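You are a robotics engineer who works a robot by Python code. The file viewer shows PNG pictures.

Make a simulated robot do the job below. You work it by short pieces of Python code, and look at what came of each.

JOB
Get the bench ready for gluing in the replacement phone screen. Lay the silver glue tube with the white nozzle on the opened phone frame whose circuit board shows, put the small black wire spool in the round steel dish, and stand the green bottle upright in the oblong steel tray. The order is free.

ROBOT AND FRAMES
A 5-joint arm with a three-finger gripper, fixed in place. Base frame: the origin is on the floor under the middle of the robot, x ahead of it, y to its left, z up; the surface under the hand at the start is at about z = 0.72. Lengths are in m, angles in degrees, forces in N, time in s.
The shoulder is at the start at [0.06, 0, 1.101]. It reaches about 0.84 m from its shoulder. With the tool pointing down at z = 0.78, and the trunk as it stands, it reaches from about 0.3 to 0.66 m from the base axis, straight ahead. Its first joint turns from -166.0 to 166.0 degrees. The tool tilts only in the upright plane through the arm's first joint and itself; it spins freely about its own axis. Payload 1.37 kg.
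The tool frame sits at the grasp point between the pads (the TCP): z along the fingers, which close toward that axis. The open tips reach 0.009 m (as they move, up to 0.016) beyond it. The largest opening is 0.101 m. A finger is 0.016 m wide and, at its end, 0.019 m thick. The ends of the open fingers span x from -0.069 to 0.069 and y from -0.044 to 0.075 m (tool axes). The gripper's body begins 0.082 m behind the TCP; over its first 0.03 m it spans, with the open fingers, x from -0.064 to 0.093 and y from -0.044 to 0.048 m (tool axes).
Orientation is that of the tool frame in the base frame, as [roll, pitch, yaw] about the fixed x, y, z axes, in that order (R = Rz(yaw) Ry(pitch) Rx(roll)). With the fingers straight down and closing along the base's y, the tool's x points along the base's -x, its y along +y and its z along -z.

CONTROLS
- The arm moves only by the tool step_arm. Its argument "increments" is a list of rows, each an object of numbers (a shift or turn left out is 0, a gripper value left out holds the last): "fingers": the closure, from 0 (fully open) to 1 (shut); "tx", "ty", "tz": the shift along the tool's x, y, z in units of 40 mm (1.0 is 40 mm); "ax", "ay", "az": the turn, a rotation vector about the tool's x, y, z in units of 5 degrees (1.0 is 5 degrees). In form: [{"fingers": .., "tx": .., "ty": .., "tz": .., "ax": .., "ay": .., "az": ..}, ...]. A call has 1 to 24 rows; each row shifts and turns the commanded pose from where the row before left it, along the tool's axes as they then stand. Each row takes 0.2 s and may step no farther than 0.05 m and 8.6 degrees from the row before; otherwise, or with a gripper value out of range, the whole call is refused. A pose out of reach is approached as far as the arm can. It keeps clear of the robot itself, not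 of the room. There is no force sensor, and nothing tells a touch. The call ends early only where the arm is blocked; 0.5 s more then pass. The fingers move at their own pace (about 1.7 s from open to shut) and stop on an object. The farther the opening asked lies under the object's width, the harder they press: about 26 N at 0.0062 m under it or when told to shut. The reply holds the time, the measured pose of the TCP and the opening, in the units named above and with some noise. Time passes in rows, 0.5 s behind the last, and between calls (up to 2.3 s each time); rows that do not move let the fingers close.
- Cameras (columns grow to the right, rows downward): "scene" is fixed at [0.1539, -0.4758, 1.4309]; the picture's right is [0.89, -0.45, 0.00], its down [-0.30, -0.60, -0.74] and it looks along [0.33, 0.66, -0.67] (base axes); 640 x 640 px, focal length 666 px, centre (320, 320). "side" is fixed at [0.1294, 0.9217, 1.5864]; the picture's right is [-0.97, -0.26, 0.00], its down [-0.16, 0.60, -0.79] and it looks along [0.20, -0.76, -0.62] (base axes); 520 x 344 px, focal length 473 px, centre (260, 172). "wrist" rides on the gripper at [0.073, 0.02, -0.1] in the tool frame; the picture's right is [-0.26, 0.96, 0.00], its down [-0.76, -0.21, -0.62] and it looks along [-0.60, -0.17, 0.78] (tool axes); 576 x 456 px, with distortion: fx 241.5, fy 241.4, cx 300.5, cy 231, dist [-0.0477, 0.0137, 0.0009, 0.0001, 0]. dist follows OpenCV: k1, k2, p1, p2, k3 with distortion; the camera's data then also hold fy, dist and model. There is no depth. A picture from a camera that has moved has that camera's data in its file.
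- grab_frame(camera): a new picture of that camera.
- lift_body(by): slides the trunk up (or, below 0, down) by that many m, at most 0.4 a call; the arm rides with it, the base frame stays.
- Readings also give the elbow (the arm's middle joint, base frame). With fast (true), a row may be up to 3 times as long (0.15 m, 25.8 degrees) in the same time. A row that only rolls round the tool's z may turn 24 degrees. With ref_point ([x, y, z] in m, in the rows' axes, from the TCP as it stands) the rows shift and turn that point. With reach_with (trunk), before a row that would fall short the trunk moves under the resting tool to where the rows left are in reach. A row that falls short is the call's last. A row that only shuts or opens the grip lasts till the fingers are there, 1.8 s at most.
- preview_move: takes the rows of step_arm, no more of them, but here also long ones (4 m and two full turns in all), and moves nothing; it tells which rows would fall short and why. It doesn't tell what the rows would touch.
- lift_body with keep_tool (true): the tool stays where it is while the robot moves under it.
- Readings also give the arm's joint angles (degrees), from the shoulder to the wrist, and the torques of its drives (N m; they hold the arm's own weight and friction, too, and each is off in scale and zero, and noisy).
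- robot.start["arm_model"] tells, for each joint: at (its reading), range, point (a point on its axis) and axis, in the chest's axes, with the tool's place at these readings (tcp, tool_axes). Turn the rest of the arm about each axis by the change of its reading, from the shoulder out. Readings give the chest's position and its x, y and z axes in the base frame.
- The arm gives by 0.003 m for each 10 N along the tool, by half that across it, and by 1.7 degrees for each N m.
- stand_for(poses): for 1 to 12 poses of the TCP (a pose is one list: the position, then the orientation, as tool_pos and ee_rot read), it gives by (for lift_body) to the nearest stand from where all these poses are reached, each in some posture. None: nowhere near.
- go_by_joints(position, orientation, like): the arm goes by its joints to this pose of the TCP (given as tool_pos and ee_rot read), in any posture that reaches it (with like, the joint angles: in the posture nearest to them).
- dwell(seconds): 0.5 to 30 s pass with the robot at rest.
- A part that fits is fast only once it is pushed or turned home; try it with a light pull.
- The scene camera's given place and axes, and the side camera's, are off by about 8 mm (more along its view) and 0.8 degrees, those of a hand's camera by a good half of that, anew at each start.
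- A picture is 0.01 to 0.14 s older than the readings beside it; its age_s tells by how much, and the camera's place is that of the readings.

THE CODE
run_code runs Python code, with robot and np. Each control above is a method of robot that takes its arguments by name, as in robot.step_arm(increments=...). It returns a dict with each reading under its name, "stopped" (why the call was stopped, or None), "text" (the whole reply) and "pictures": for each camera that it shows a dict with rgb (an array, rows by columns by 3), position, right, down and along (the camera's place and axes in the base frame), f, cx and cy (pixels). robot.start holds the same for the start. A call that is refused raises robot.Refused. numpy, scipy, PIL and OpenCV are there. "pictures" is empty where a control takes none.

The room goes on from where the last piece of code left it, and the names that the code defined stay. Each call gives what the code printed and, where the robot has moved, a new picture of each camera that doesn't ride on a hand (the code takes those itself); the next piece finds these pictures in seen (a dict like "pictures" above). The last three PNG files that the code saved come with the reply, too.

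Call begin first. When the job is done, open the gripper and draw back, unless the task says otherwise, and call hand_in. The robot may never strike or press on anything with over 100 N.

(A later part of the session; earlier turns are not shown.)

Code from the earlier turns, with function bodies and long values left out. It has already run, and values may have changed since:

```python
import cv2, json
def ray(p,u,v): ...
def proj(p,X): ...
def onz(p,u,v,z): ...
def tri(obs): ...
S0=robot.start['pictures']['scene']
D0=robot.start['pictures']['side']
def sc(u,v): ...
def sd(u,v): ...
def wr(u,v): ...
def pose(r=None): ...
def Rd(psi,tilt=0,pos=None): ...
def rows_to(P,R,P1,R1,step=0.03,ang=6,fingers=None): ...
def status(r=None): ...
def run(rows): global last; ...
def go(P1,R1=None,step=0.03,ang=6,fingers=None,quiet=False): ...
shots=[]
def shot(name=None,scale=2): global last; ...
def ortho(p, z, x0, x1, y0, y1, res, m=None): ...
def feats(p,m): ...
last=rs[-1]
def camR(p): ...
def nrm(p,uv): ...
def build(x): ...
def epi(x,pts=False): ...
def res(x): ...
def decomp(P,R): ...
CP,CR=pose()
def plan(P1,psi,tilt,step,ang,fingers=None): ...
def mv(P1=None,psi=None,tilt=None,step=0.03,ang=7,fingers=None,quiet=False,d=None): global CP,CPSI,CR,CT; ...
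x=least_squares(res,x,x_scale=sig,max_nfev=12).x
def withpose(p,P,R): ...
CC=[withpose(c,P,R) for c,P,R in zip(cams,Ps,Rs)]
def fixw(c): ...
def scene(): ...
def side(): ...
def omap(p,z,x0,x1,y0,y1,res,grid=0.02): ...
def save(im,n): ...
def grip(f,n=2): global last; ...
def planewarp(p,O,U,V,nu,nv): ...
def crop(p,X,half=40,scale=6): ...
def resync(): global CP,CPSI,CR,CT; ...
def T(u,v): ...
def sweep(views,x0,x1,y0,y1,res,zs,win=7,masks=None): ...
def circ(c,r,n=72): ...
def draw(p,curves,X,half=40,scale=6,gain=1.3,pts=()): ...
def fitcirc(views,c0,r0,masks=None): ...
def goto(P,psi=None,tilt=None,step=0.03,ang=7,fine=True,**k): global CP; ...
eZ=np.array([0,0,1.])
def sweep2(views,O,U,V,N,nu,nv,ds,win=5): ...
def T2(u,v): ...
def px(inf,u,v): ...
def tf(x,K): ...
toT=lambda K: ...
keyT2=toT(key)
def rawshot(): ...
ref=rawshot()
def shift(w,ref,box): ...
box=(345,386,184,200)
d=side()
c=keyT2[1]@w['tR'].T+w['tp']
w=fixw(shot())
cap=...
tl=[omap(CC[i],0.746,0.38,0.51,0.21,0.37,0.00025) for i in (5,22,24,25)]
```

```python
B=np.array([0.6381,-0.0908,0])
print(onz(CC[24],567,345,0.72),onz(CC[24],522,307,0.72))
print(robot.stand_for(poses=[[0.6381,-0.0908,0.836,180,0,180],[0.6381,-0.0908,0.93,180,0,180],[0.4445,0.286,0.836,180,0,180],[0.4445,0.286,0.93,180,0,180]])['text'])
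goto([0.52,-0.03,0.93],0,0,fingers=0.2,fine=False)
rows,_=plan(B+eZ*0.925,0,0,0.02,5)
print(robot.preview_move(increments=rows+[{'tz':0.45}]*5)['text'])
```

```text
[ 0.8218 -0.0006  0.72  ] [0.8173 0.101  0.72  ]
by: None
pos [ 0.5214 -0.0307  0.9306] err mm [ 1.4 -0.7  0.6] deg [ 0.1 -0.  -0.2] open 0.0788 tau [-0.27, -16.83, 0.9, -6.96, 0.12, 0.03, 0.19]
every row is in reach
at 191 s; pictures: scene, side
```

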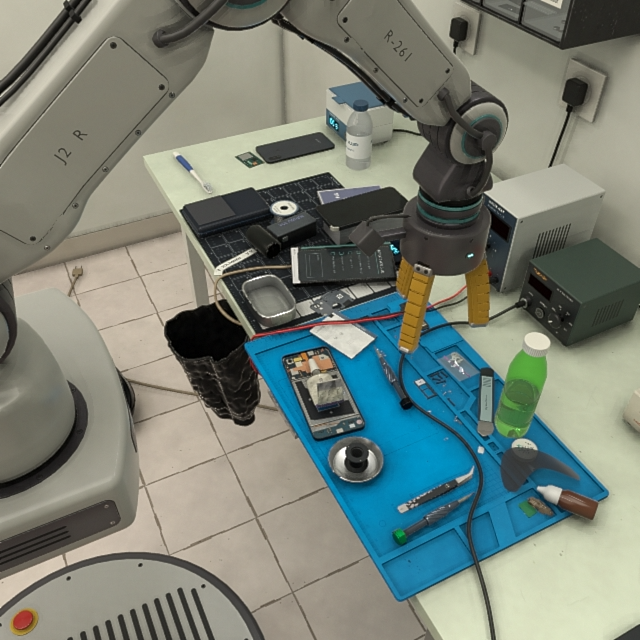

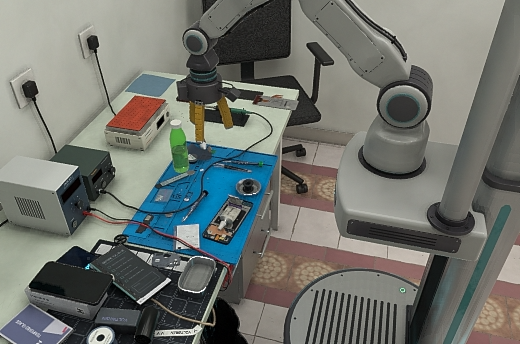

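```python
goto(B+eZ*0.925,0,0,step=0.015);status()
w=fixw(shot());s=scene()
print(fitcirc([w,CC[1],CC[24],CC[25]],cap[:3],cap[3]))
save(np.hstack([draw(w,[circ(cap[:3],cap[3],36),circ([w['tp'][0],w['tp'][1],cap[2]],0.002,8)],cap[:3],120,3,1.2),draw(s,[],cap[:3],90,4,1.1)]),'a.png')
```

```text
pos [ 0.637  -0.0911  0.9267] err mm [-1.1 -0.3  1.7] deg [ 0.1 -0.1 -0.2] open 0.0788 tau [-0.16, -20.7, 0.9, -8.41, 0.09, 0.17, 0.19]
pos [ 0.638  -0.0917  0.9236] err mm [-0.1 -0.9 -1.4] deg [ 0.1 -0.1 -0.2] open 0.0788 tau [-0.05, -20.42, 0.93, -8.94, 0.12, 0.17, 0.18]
t 194.6 pos [0.638, -0.0917, 0.9236] rot [179.9, 0.1, 179.8] open 0.0788 q [8.9, 65.9, 0.0, 41.9, 0.0, 72.2, -8.8] tau [-0.05, -20.42, 0.93, -8.94, 0.12, 0.17, 0.18] stopped None
(array([ 0.6381, -0.0908,  0.8875,  0.015 ]), np.float64(-27.832794189453125))
at 195 s; pictures: scene, side, a.png
```

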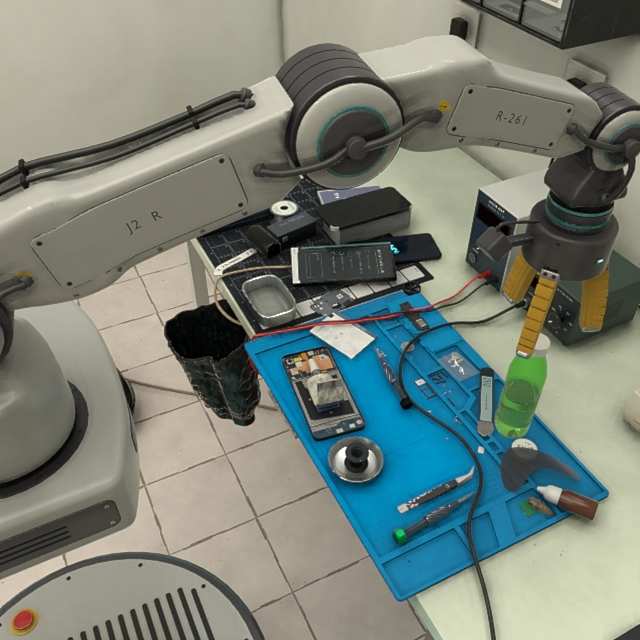

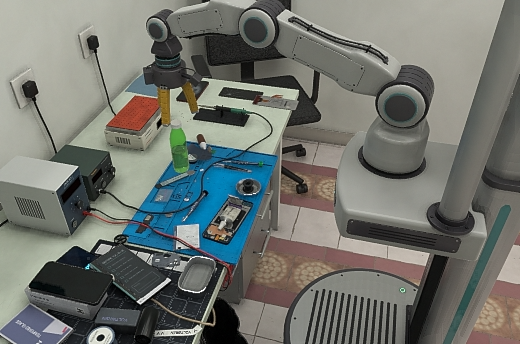

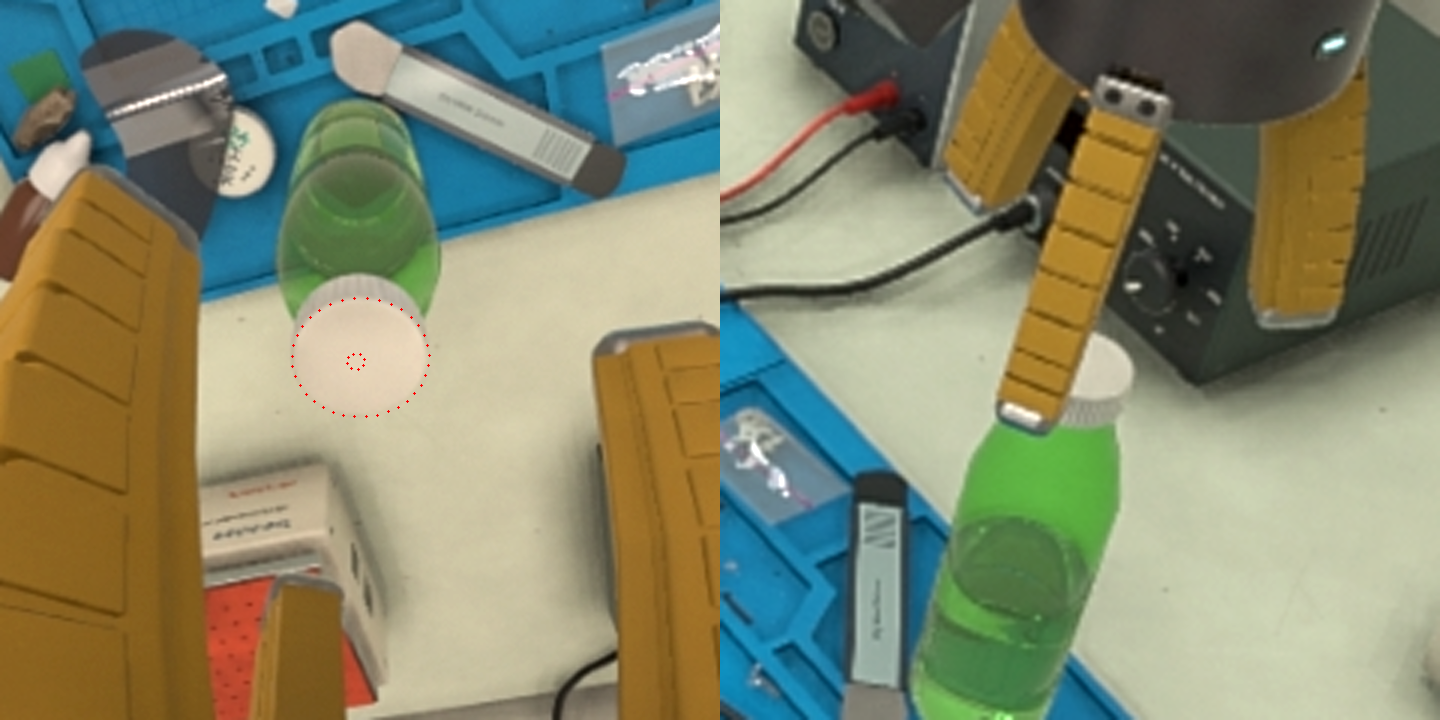

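```python
goto(B+eZ*0.86,step=0.012,fine=False)
goto(B+eZ*0.832,step=0.008)
for f in [0.42,0.50,0.56,0.62]:
    print(f,grip(f,2),0.099*(1-f),last['tool_pos'])
w=fixw(shot());s=scene();status()
zb=pose()[0].copy()
save(np.hstack([draw(w,[circ(cap[:3],cap[3],36)],w['tp']+eZ*0.02,180,2,1.2),draw(s,[],w['tp']-eZ*0.02,90,4,1.1)]),'a.png')
```

```text
pos [ 0.6376 -0.0907  0.8601] err mm [-0.5  0.1  0.1] deg [ 0.1 -0.  -0.2] open 0.0788 tau [0.31, -21.45, 0.9, -8.1, 0.11, 0.02, 0.15]
pos [ 0.6373 -0.0908  0.8303] err mm [-0.8  0.  -1.7] deg [ 0.1 -0.  -0.2] open 0.0788 tau [0.44, -21.43, 0.97, -8.15, 0.1, 0.04, 0.14]
pos [ 0.6378 -0.0916  0.8317] err mm [-0.3 -0.8 -0.3] deg [ 0.1 -0.1 -0.2] open 0.0788 tau [0.22, -20.47, 0.92, -8.75, 0.11, 0.26, 0.14]
0.42 0.0571 0.05742000000000001 [0.6373, -0.0914, 0.8317]
0.5 0.0493 0.0495 [0.6373, -0.0919, 0.8312]
0.56 0.044 0.043559999999999995 [0.6386, -0.0912, 0.8317]
0.62 0.0402 0.03762 [0.6384, -0.0915, 0.8336]
t 204.0 pos [0.6384, -0.0915, 0.8336] rot [179.9, 0.0, 179.8] open 0.0402 q [8.9, 74.5, 0.0, 42.5, 0.0, 63.0, -8.8] tau [-0.11, -19.89, 0.92, -7.81, 0.11, 0.1, 0.16] stopped None
at 204 s; pictures: scene, side, a.png
```

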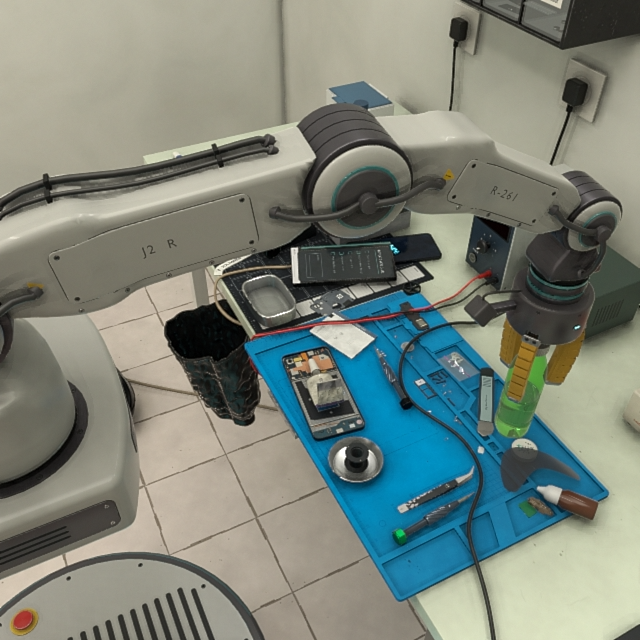

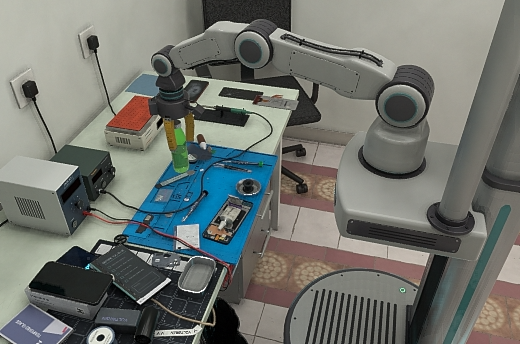

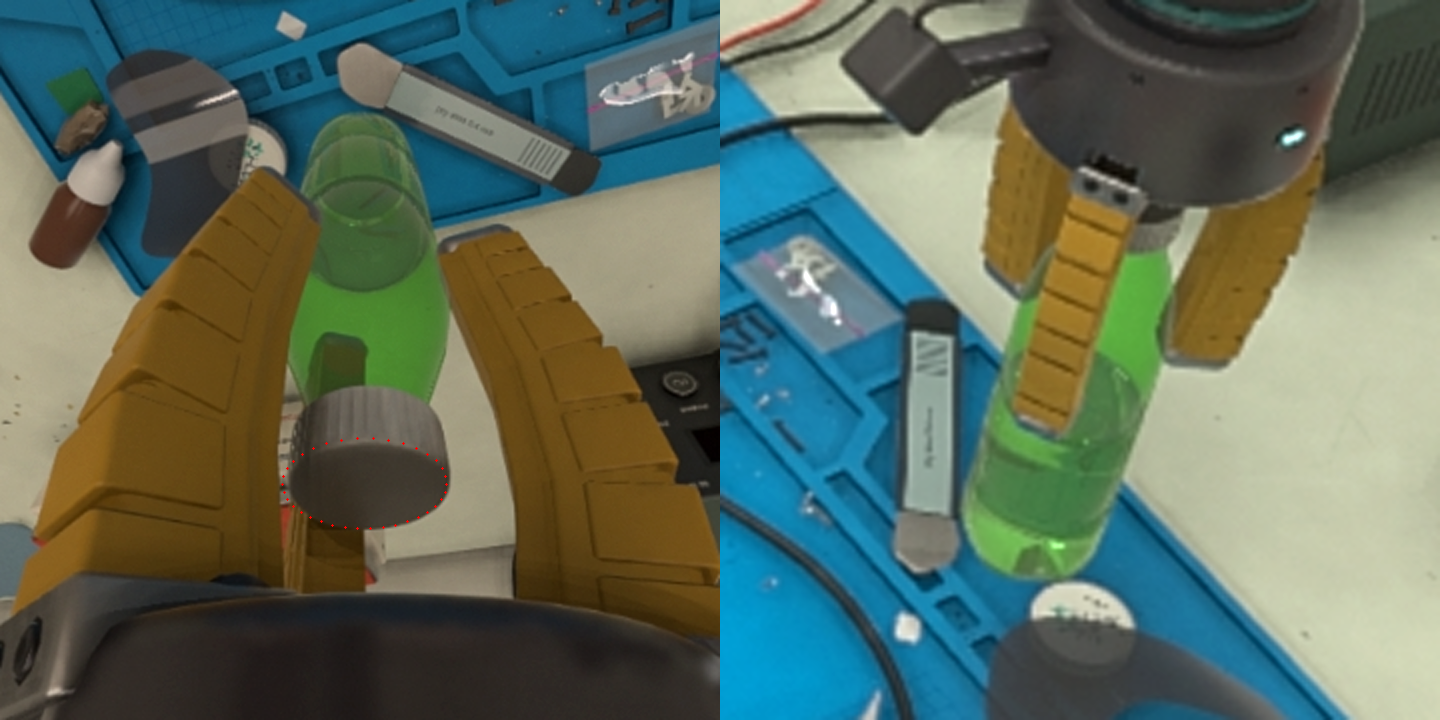

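```python
resync();capT=(cap[:3]-w['tp'])@w['tR']
mv(d=[0,0,0.015],step=0.004)
w=fixw(shot());print(last['opening']);a=draw(w,[circ(capT@w['tR'].T+w['tp'],cap[3],36)],w['tp']+eZ*0.02,180,2,1.2)
assert last['opening']>0.039
mv(d=[0,0,0.07],step=0.01)
mv([0.53,0.13,0.92],step=0.015)
goto([0.4445,0.286,0.90],step=0.015)
w=fixw(shot());s=scene();d=side();status()
bot=w['tp']+[0,0,0.7225-zb[2]]
cs=[circ(capT@w['tR'].T+w['tp'],cap[3],36),circ(bot+eZ*0.008,0.023,36)]
save(np.hstack([a,draw(w,cs,w['tp']+eZ*0.02,180,2,1.2)]),'a.png')
save(np.hstack([draw(s,cs,bot,72,5,1.2),draw(d,cs,bot,72,5,1.2)]),'b.png')
```

```text
pos [ 0.6367 -0.0908  0.8478] err mm [-1.7  0.7 -0.8] deg [ 0.1 -0.  -0. ] open 0.0397 tau [0.17, -20.94, 0.93, -9.08, 0.09, 0.27, 0.16]
0.0397
pos [ 0.6395 -0.0892  0.9178] err mm [ 1.1  2.3 -0.8] deg [-0.   0.2  0. ] open 0.0397 tau [0.23, -20.94, 0.91, -9.44, 0.08, 0.15, 0.16]
pos [0.5292 0.1297 0.9184] err mm [-0.8 -0.3 -1.6] deg [-0.1  0.2  0. ] open 0.0397 tau [0.31, -17.56, 0.95, -7.42, 0.11, 0.02, 0.13]
pos [0.4453 0.2857 0.8971] err mm [ 0.8 -0.3 -2.9] deg [-0.1  0.2  0. ] open 0.0397 tau [0.19, -18.19, 0.93, -7.32, 0.12, 0.01, 0.15]
pos [0.4457 0.2861 0.8995] err mm [ 1.2  0.1 -0.5] deg [-0.1  0.1  0. ] open 0.0397 tau [-0.01, -18.34, 0.86, -7.12, 0.11, 0.05, 0.16]
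t 216.0 pos [0.4452, 0.2861, 0.8998] rot [-179.9, -0.1, 179.8] open 0.0397 q [-36.6, 47.6, 0.0, 89.0, 0.0, 43.5, 36.7] tau [0.16, -17.66, 0.93, -7.66, 0.11, 0.15, 0.16] stopped None
at 216 s; pictures: scene, side, a.png, b.png
```

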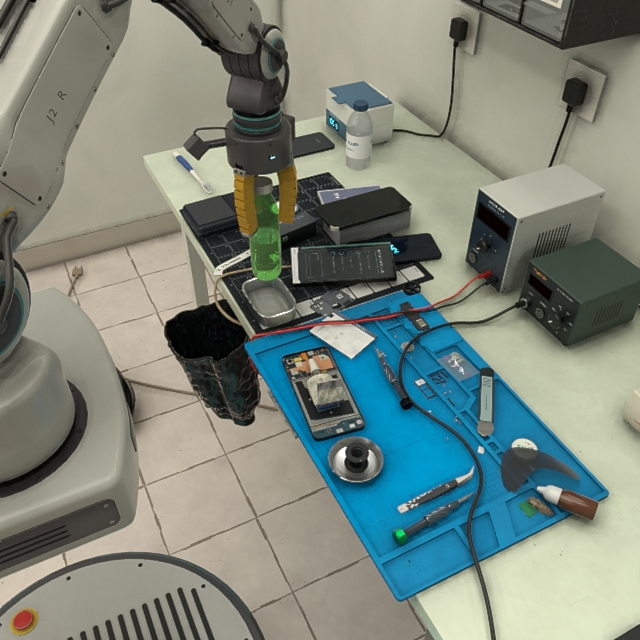

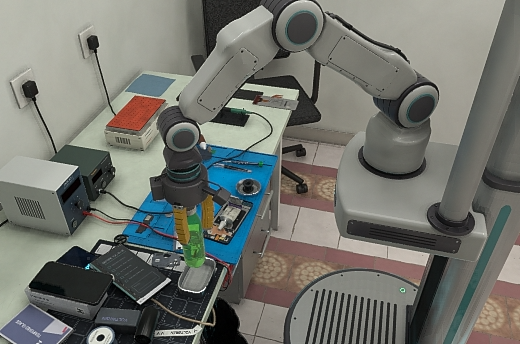

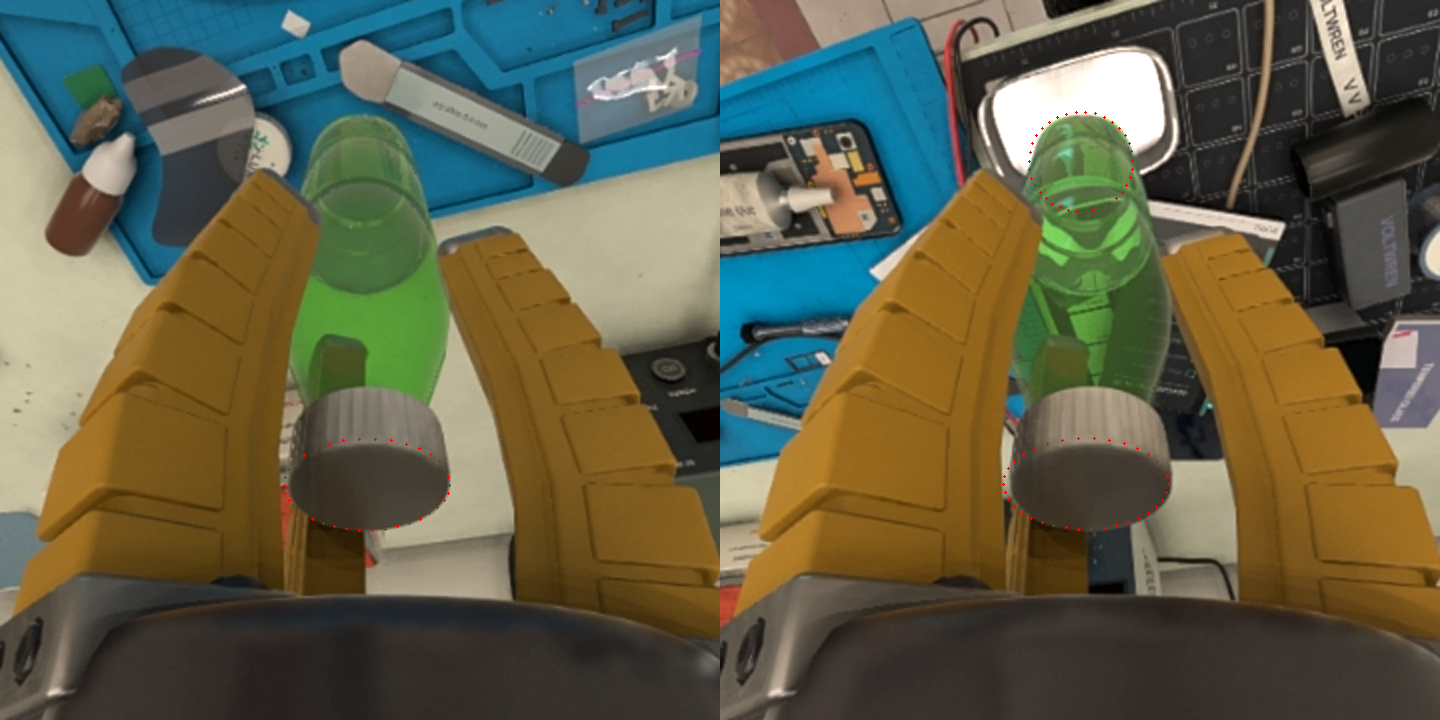

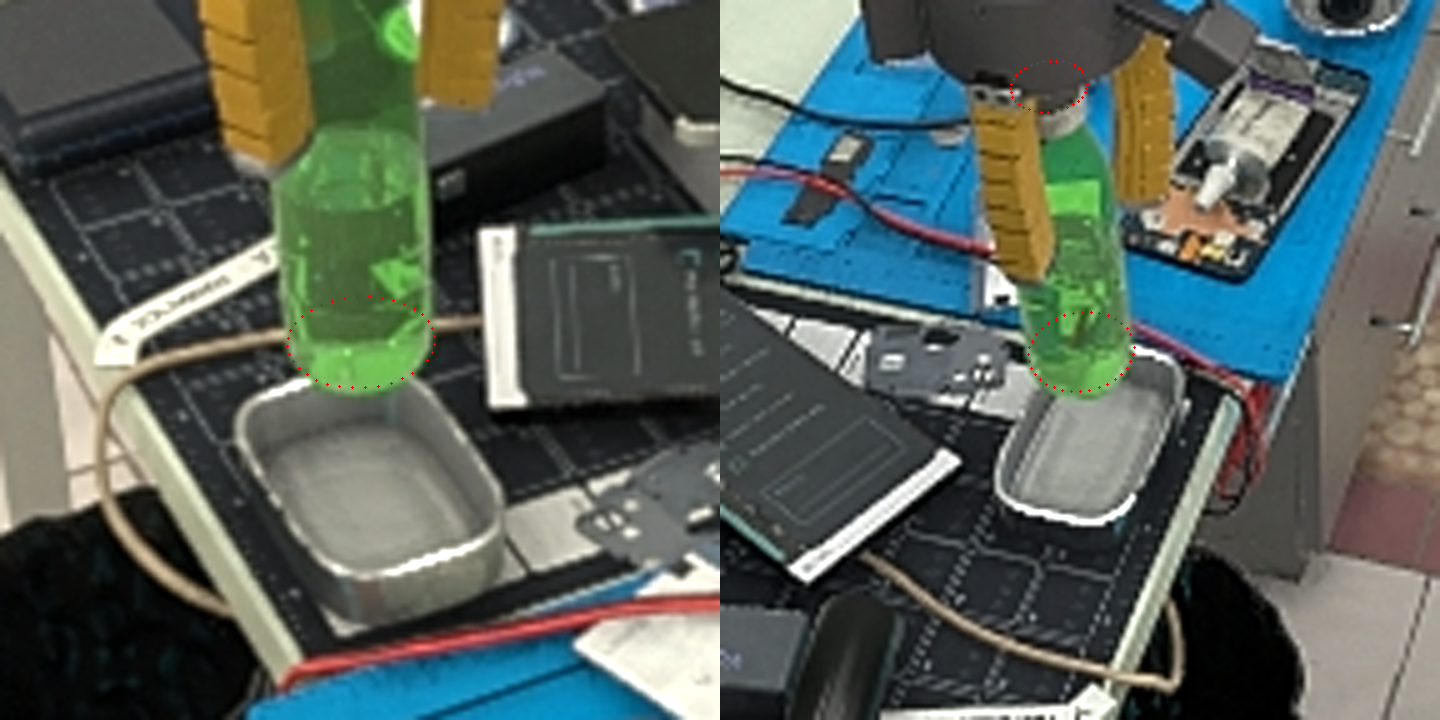

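```python
g=(abs(r_:=epi(x))<0.5);_,Xp,nn=epi(x,True)
m=g&(nn>0.3)&(Xp[:,1]>0.24)&(Xp[:,0]<0.50)&(Xp[:,2]<0.73)
print('black mat z',np.percentile(Xp[m,2],[10,50,90]),m.sum())
T0=np.array([0.4447,0.286,0])
goto(T0+eZ*0.862,step=0.01)
goto(T0+eZ*0.845,step=0.006,fine=False)
ref=rawshot();print(last['joint torques'])
for z in [0.840,0.8375,0.835]:
    goto(T0+eZ*z,step=0.004,fine=False)
    w=rawshot();sh=shift(w,ref,(270,330,245,285));print(z,last['tool_pos'],sh,last['opening'],last['joint torques'])
    if np.linalg.norm(sh)>0.6:break
s=scene();d=side();bot=w['tp']+[0,0,0.7225-zb[2]]
save(np.hstack([draw(s,[],bot,60,6,1.2),draw(w,[],bot,90,4,1.)]),'b.png')
```

```text
black mat z [0.7212 0.723  0.726 ] 30
pos [0.4435 0.2872 0.8612] err mm [-1.2  1.2 -0.8] deg [-0.1  0.2  0. ] open 0.0397 tau [0.36, -18.28, 1.03, -7.4, 0.11, 0.2, 0.13]
pos [0.4451 0.2865 0.8649] err mm [0.4 0.5 2.9] deg [-0.1  0.1  0. ] open 0.0397 tau [0.27, -18.35, 0.92, -7.28, 0.11, 0.26, 0.14]
pos [0.4442 0.2854 0.8455] err mm [-0.5 -0.6  0.5] deg [-0.1  0.2  0. ] open 0.0397 tau [0.21, -18.78, 1.01, -6.54, 0.11, 0.06, 0.15]
[0.07, -18.74, 0.93, -6.89, 0.1, 0.16, 0.15]
pos [0.4454 0.2857 0.8398] err mm [ 0.7 -0.3 -0.2] deg [-0.1  0.1  0. ] open 0.0397 tau [0.34, -18.15, 0.98, -7.0, 0.11, 0.0, 0.14]
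0.84 [0.4454, 0.2857, 0.8397] [-0.16  0.11] 0.0397 [0.06, -18.49, 0.91, -6.83, 0.11, 0.16, 0.16]
pos [0.4439 0.2863 0.837 ] err mm [-0.8  0.3 -0.5] deg [ 0.1 -0.1  0.1] open 0.0397 tau [-0.41, -17.68, 1.03, -5.81, 0.1, 0.09, 0.21]
0.8375 [0.4437, 0.2864, 0.837] [-0.18 -0.28] 0.0397 [-0.19, -17.08, 0.91, -5.78, 0.11, 0.25, 0.16]
pos [0.4441 0.2861 0.8367] err mm [-0.6  0.1  1.7] deg [ 0.1 -0.1  0.1] open 0.0399 tau [0.3, -15.02, 1.02, -5.74, 0.1, 0.02, 0.15]
0.835 [0.4441, 0.2861, 0.8366] [-0.33  0.56] 0.0403 [0.03, -15.44, 0.87, -5.42, 0.11, 0.06, 0.16]
at 222 s; pictures: scene, side, b.png
```

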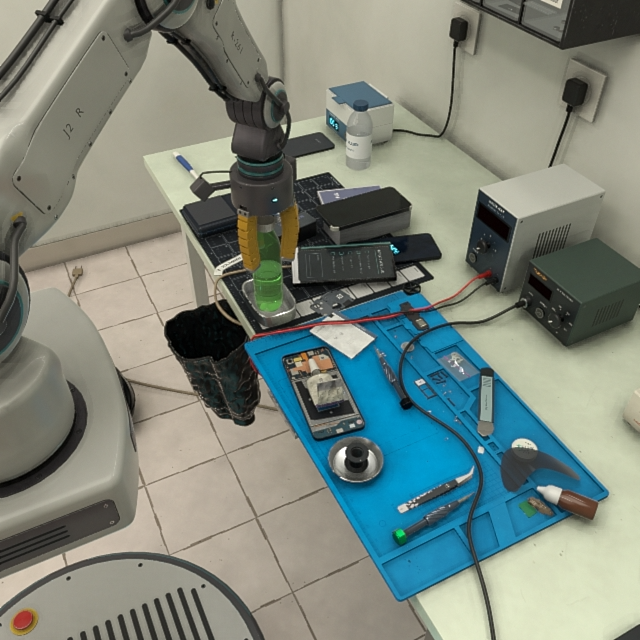

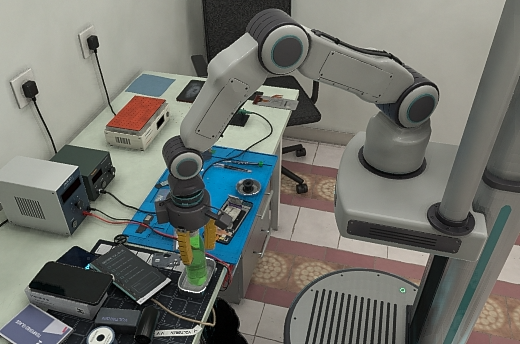

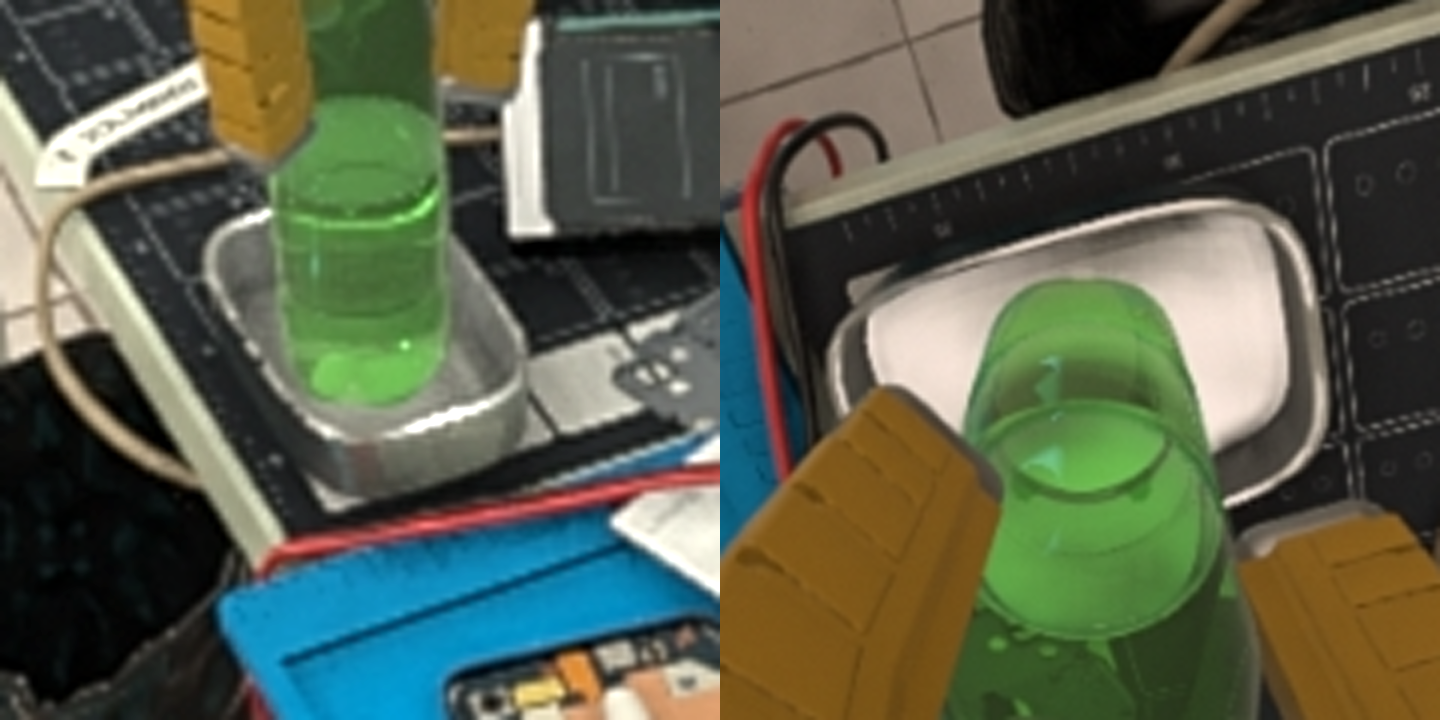

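```python
for f in [0.56,0.50,0.40,0.15]:
    print(f,grip(f,2),last['tool_pos'])
w=fixw(shot());a=draw(w,[circ(capT@w['tR'].T+w['tp'],cap[3],36)],w['tp']+eZ*0.02,180,2,1.2)
resync()
mv([0.4445,0.286,0.94],step=0.012)
w=fixw(shot());s=scene();d=side()
c2=np.array([0.4445,0.286,0.891])
print(fitcirc([w,s,d],c2,0.015))
save(np.hstack([a,draw(w,[circ(c2,0.015,36)],c2-eZ*0.05,120,3,1.1)]),'a.png')
```

```text
0.56 0.0436 [0.4439, 0.2853, 0.8354]
0.5 0.0495 [0.4448, 0.2845, 0.8352]
0.4 0.0594 [0.4444, 0.2845, 0.8348]
0.15 0.0846 [0.445, 0.2848, 0.835]
pos [0.4428 0.2871 0.94  ] err mm [-1.7  1.1  0. ] deg [-0.   0.1  0. ] open 0.0846 tau [-0.03, -17.2, 0.88, -7.39, 0.11, 0.01, 0.18]
(array([0.4446, 0.2864, 0.8906, 0.0154]), np.float64(-28.694408416748047))
at 231 s; pictures: scene, side, a.png
```

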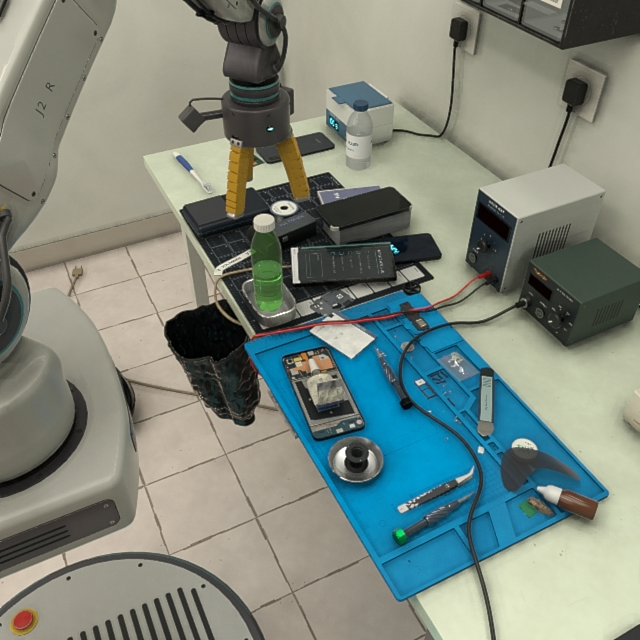

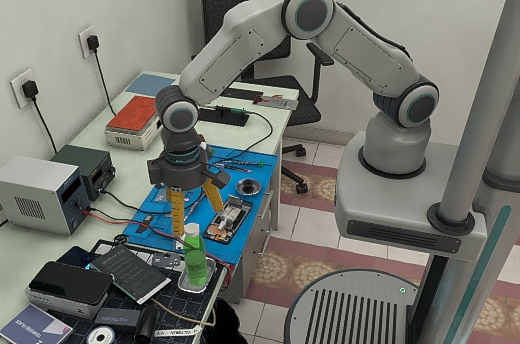

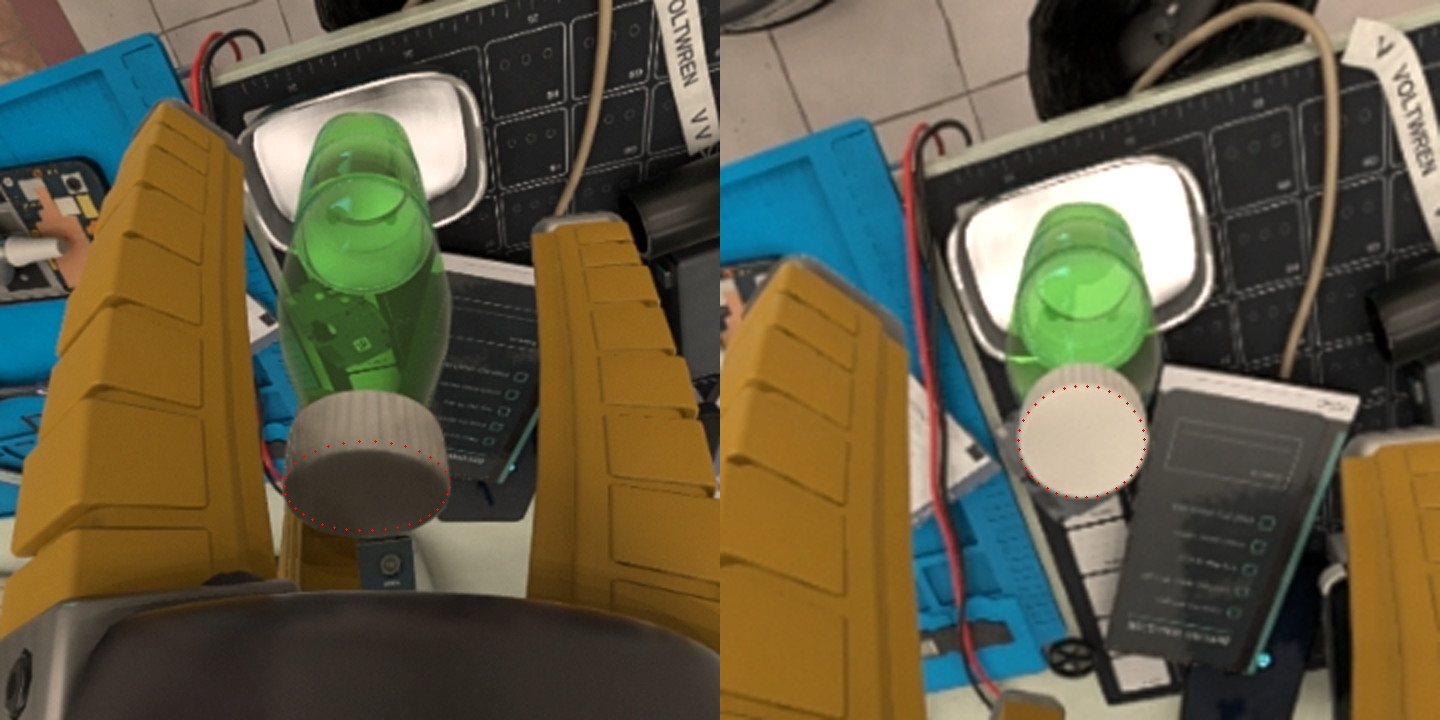

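```python
mv([0.4445,0.286,1.01],fingers=0)
mv([0.4832,0.0037,1.0128],0,0)
last=robot.dwell(seconds=5);status()
w=fixw(shot());s=scene();d=side()
save(cv2.resize(s['rgb'][190:620,190:620],None,fx=2.5,fy=2.5,interpolation=cv2.INTER_CUBIC),'a.png')
def dif(a,b):
    a=cv2.GaussianBlur(a.astype('f4'),(0,0),1);b=cv2.GaussianBlur(b.astype('f4'),(0,0),1);b*=a.mean((0,1))/b.mean((0,1))
    return np.clip(abs(a-b)*3,0,255).astype('u1')
save(np.hstack([dif(s['rgb'],S0['rgb']),np.vstack([dif(d['rgb'],D0['rgb']),np.zeros((296,520,3),'u1')])]),'b.png')
save(cv2.resize(w['rgb'],None,fx=2,fy=2,interpolation=cv2.INTER_CUBIC),'c.png')
```

```text
pos [0.4435 0.287  1.0113] err mm [-1.   1.   1.3] deg [-0.  -0.   0.1] open 0.0976 tau [0.51, -16.63, 0.94, -7.72, 0.11, 0.03, 0.14]
pos [0.483  0.0047 1.0142] err mm [-0.2  1.   1.4] deg [ 0.1  0.1 -0.1] open 0.0976 tau [0.0, -14.46, 0.95, -7.45, 0.11, 0.03, 0.2]
t 239.3 pos [0.483, 0.0049, 1.0143] rot [179.9, 0.0, 179.8] open 0.0976 q [-0.5, 28.5, 0.0, 98.7, 0.0, 52.8, 0.6] tau [0.12, -13.94, 0.95, -7.8, 0.12, 0.17, 0.15] stopped None
at 240 s; pictures: scene, side, a.png, b.png, c.png
```

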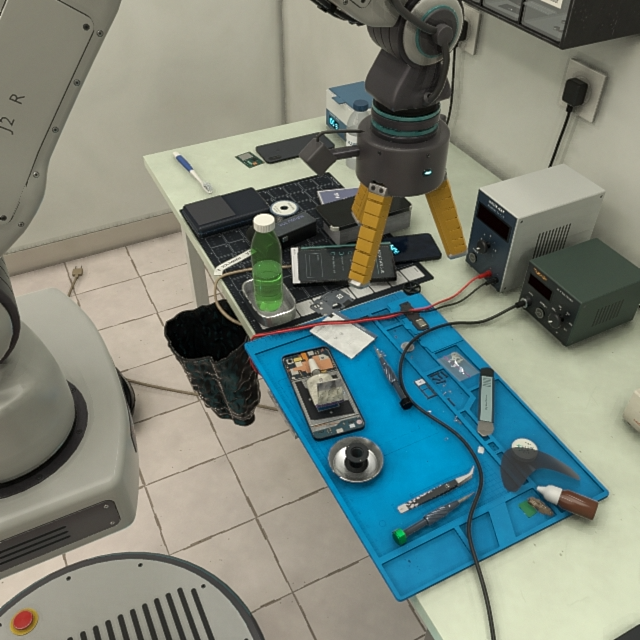

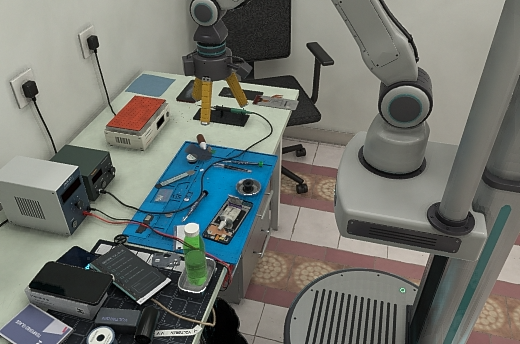

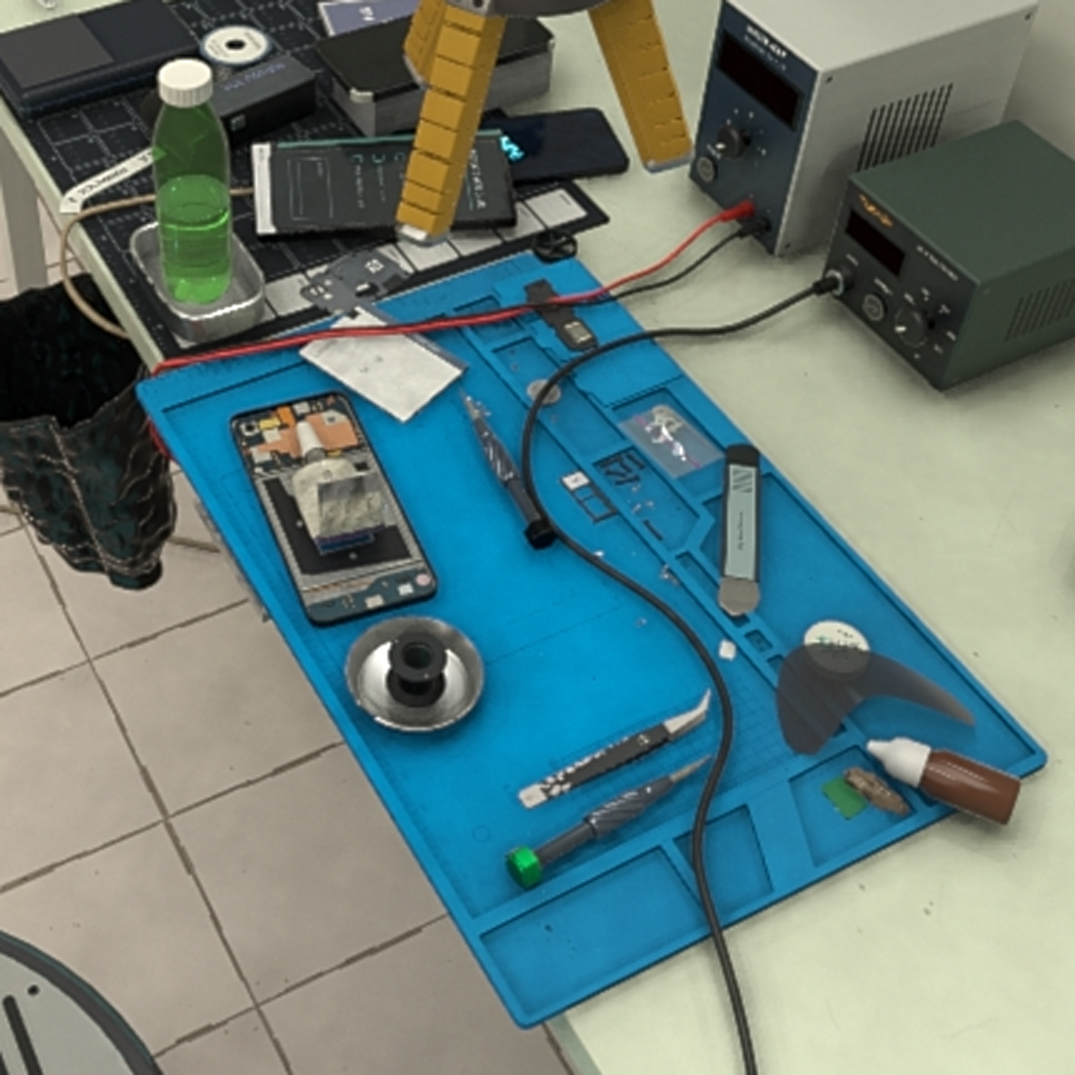

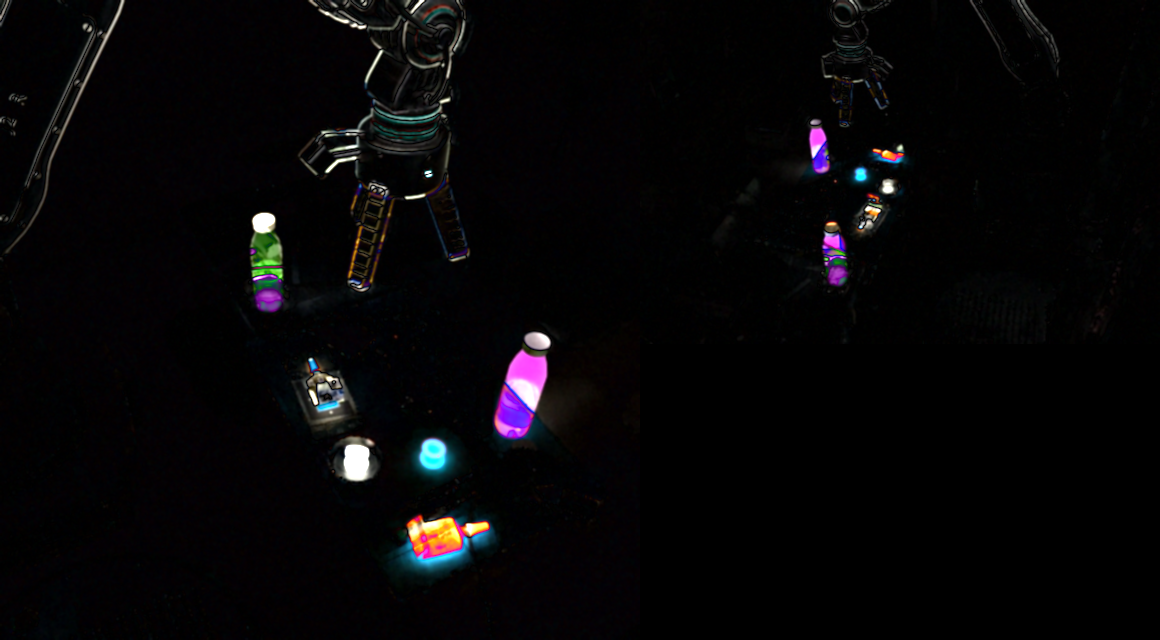

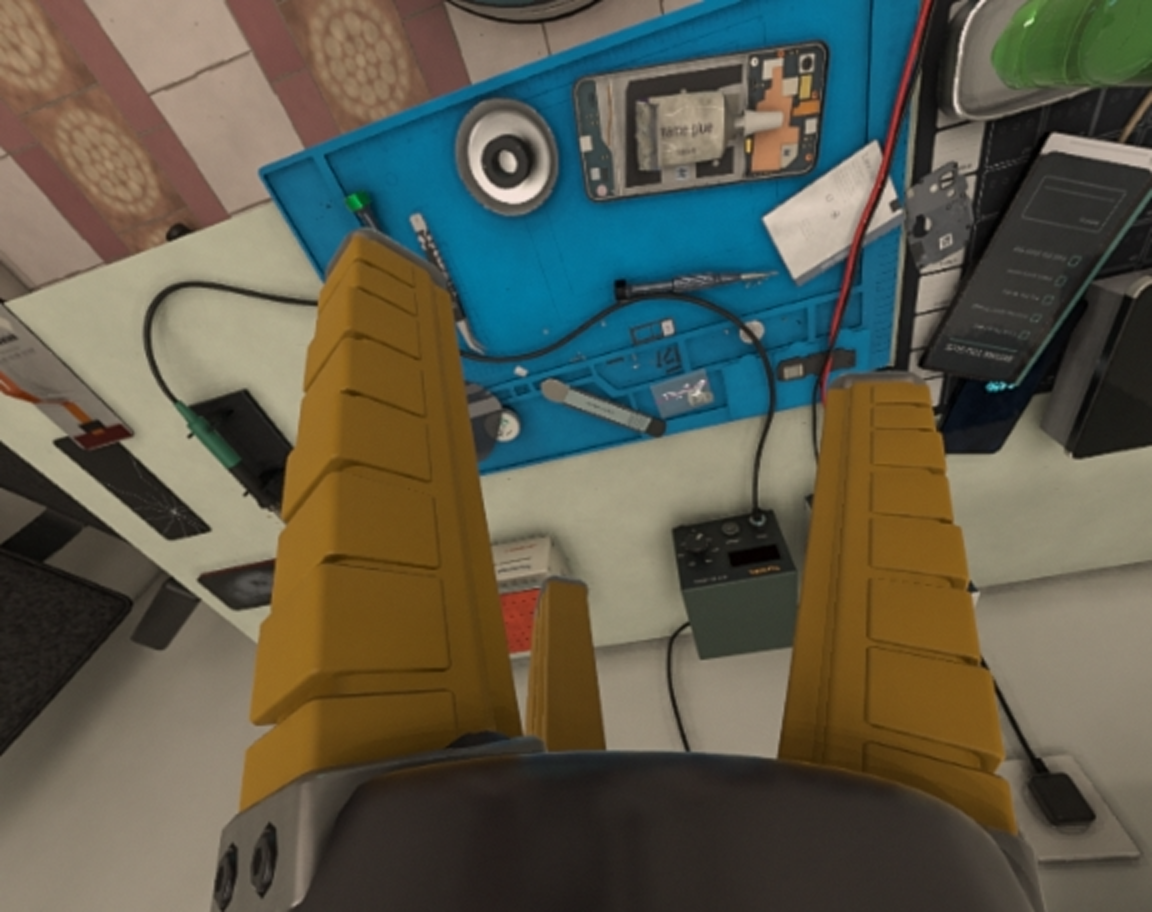

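Request:
hand_in()

```text
Handed in.
```

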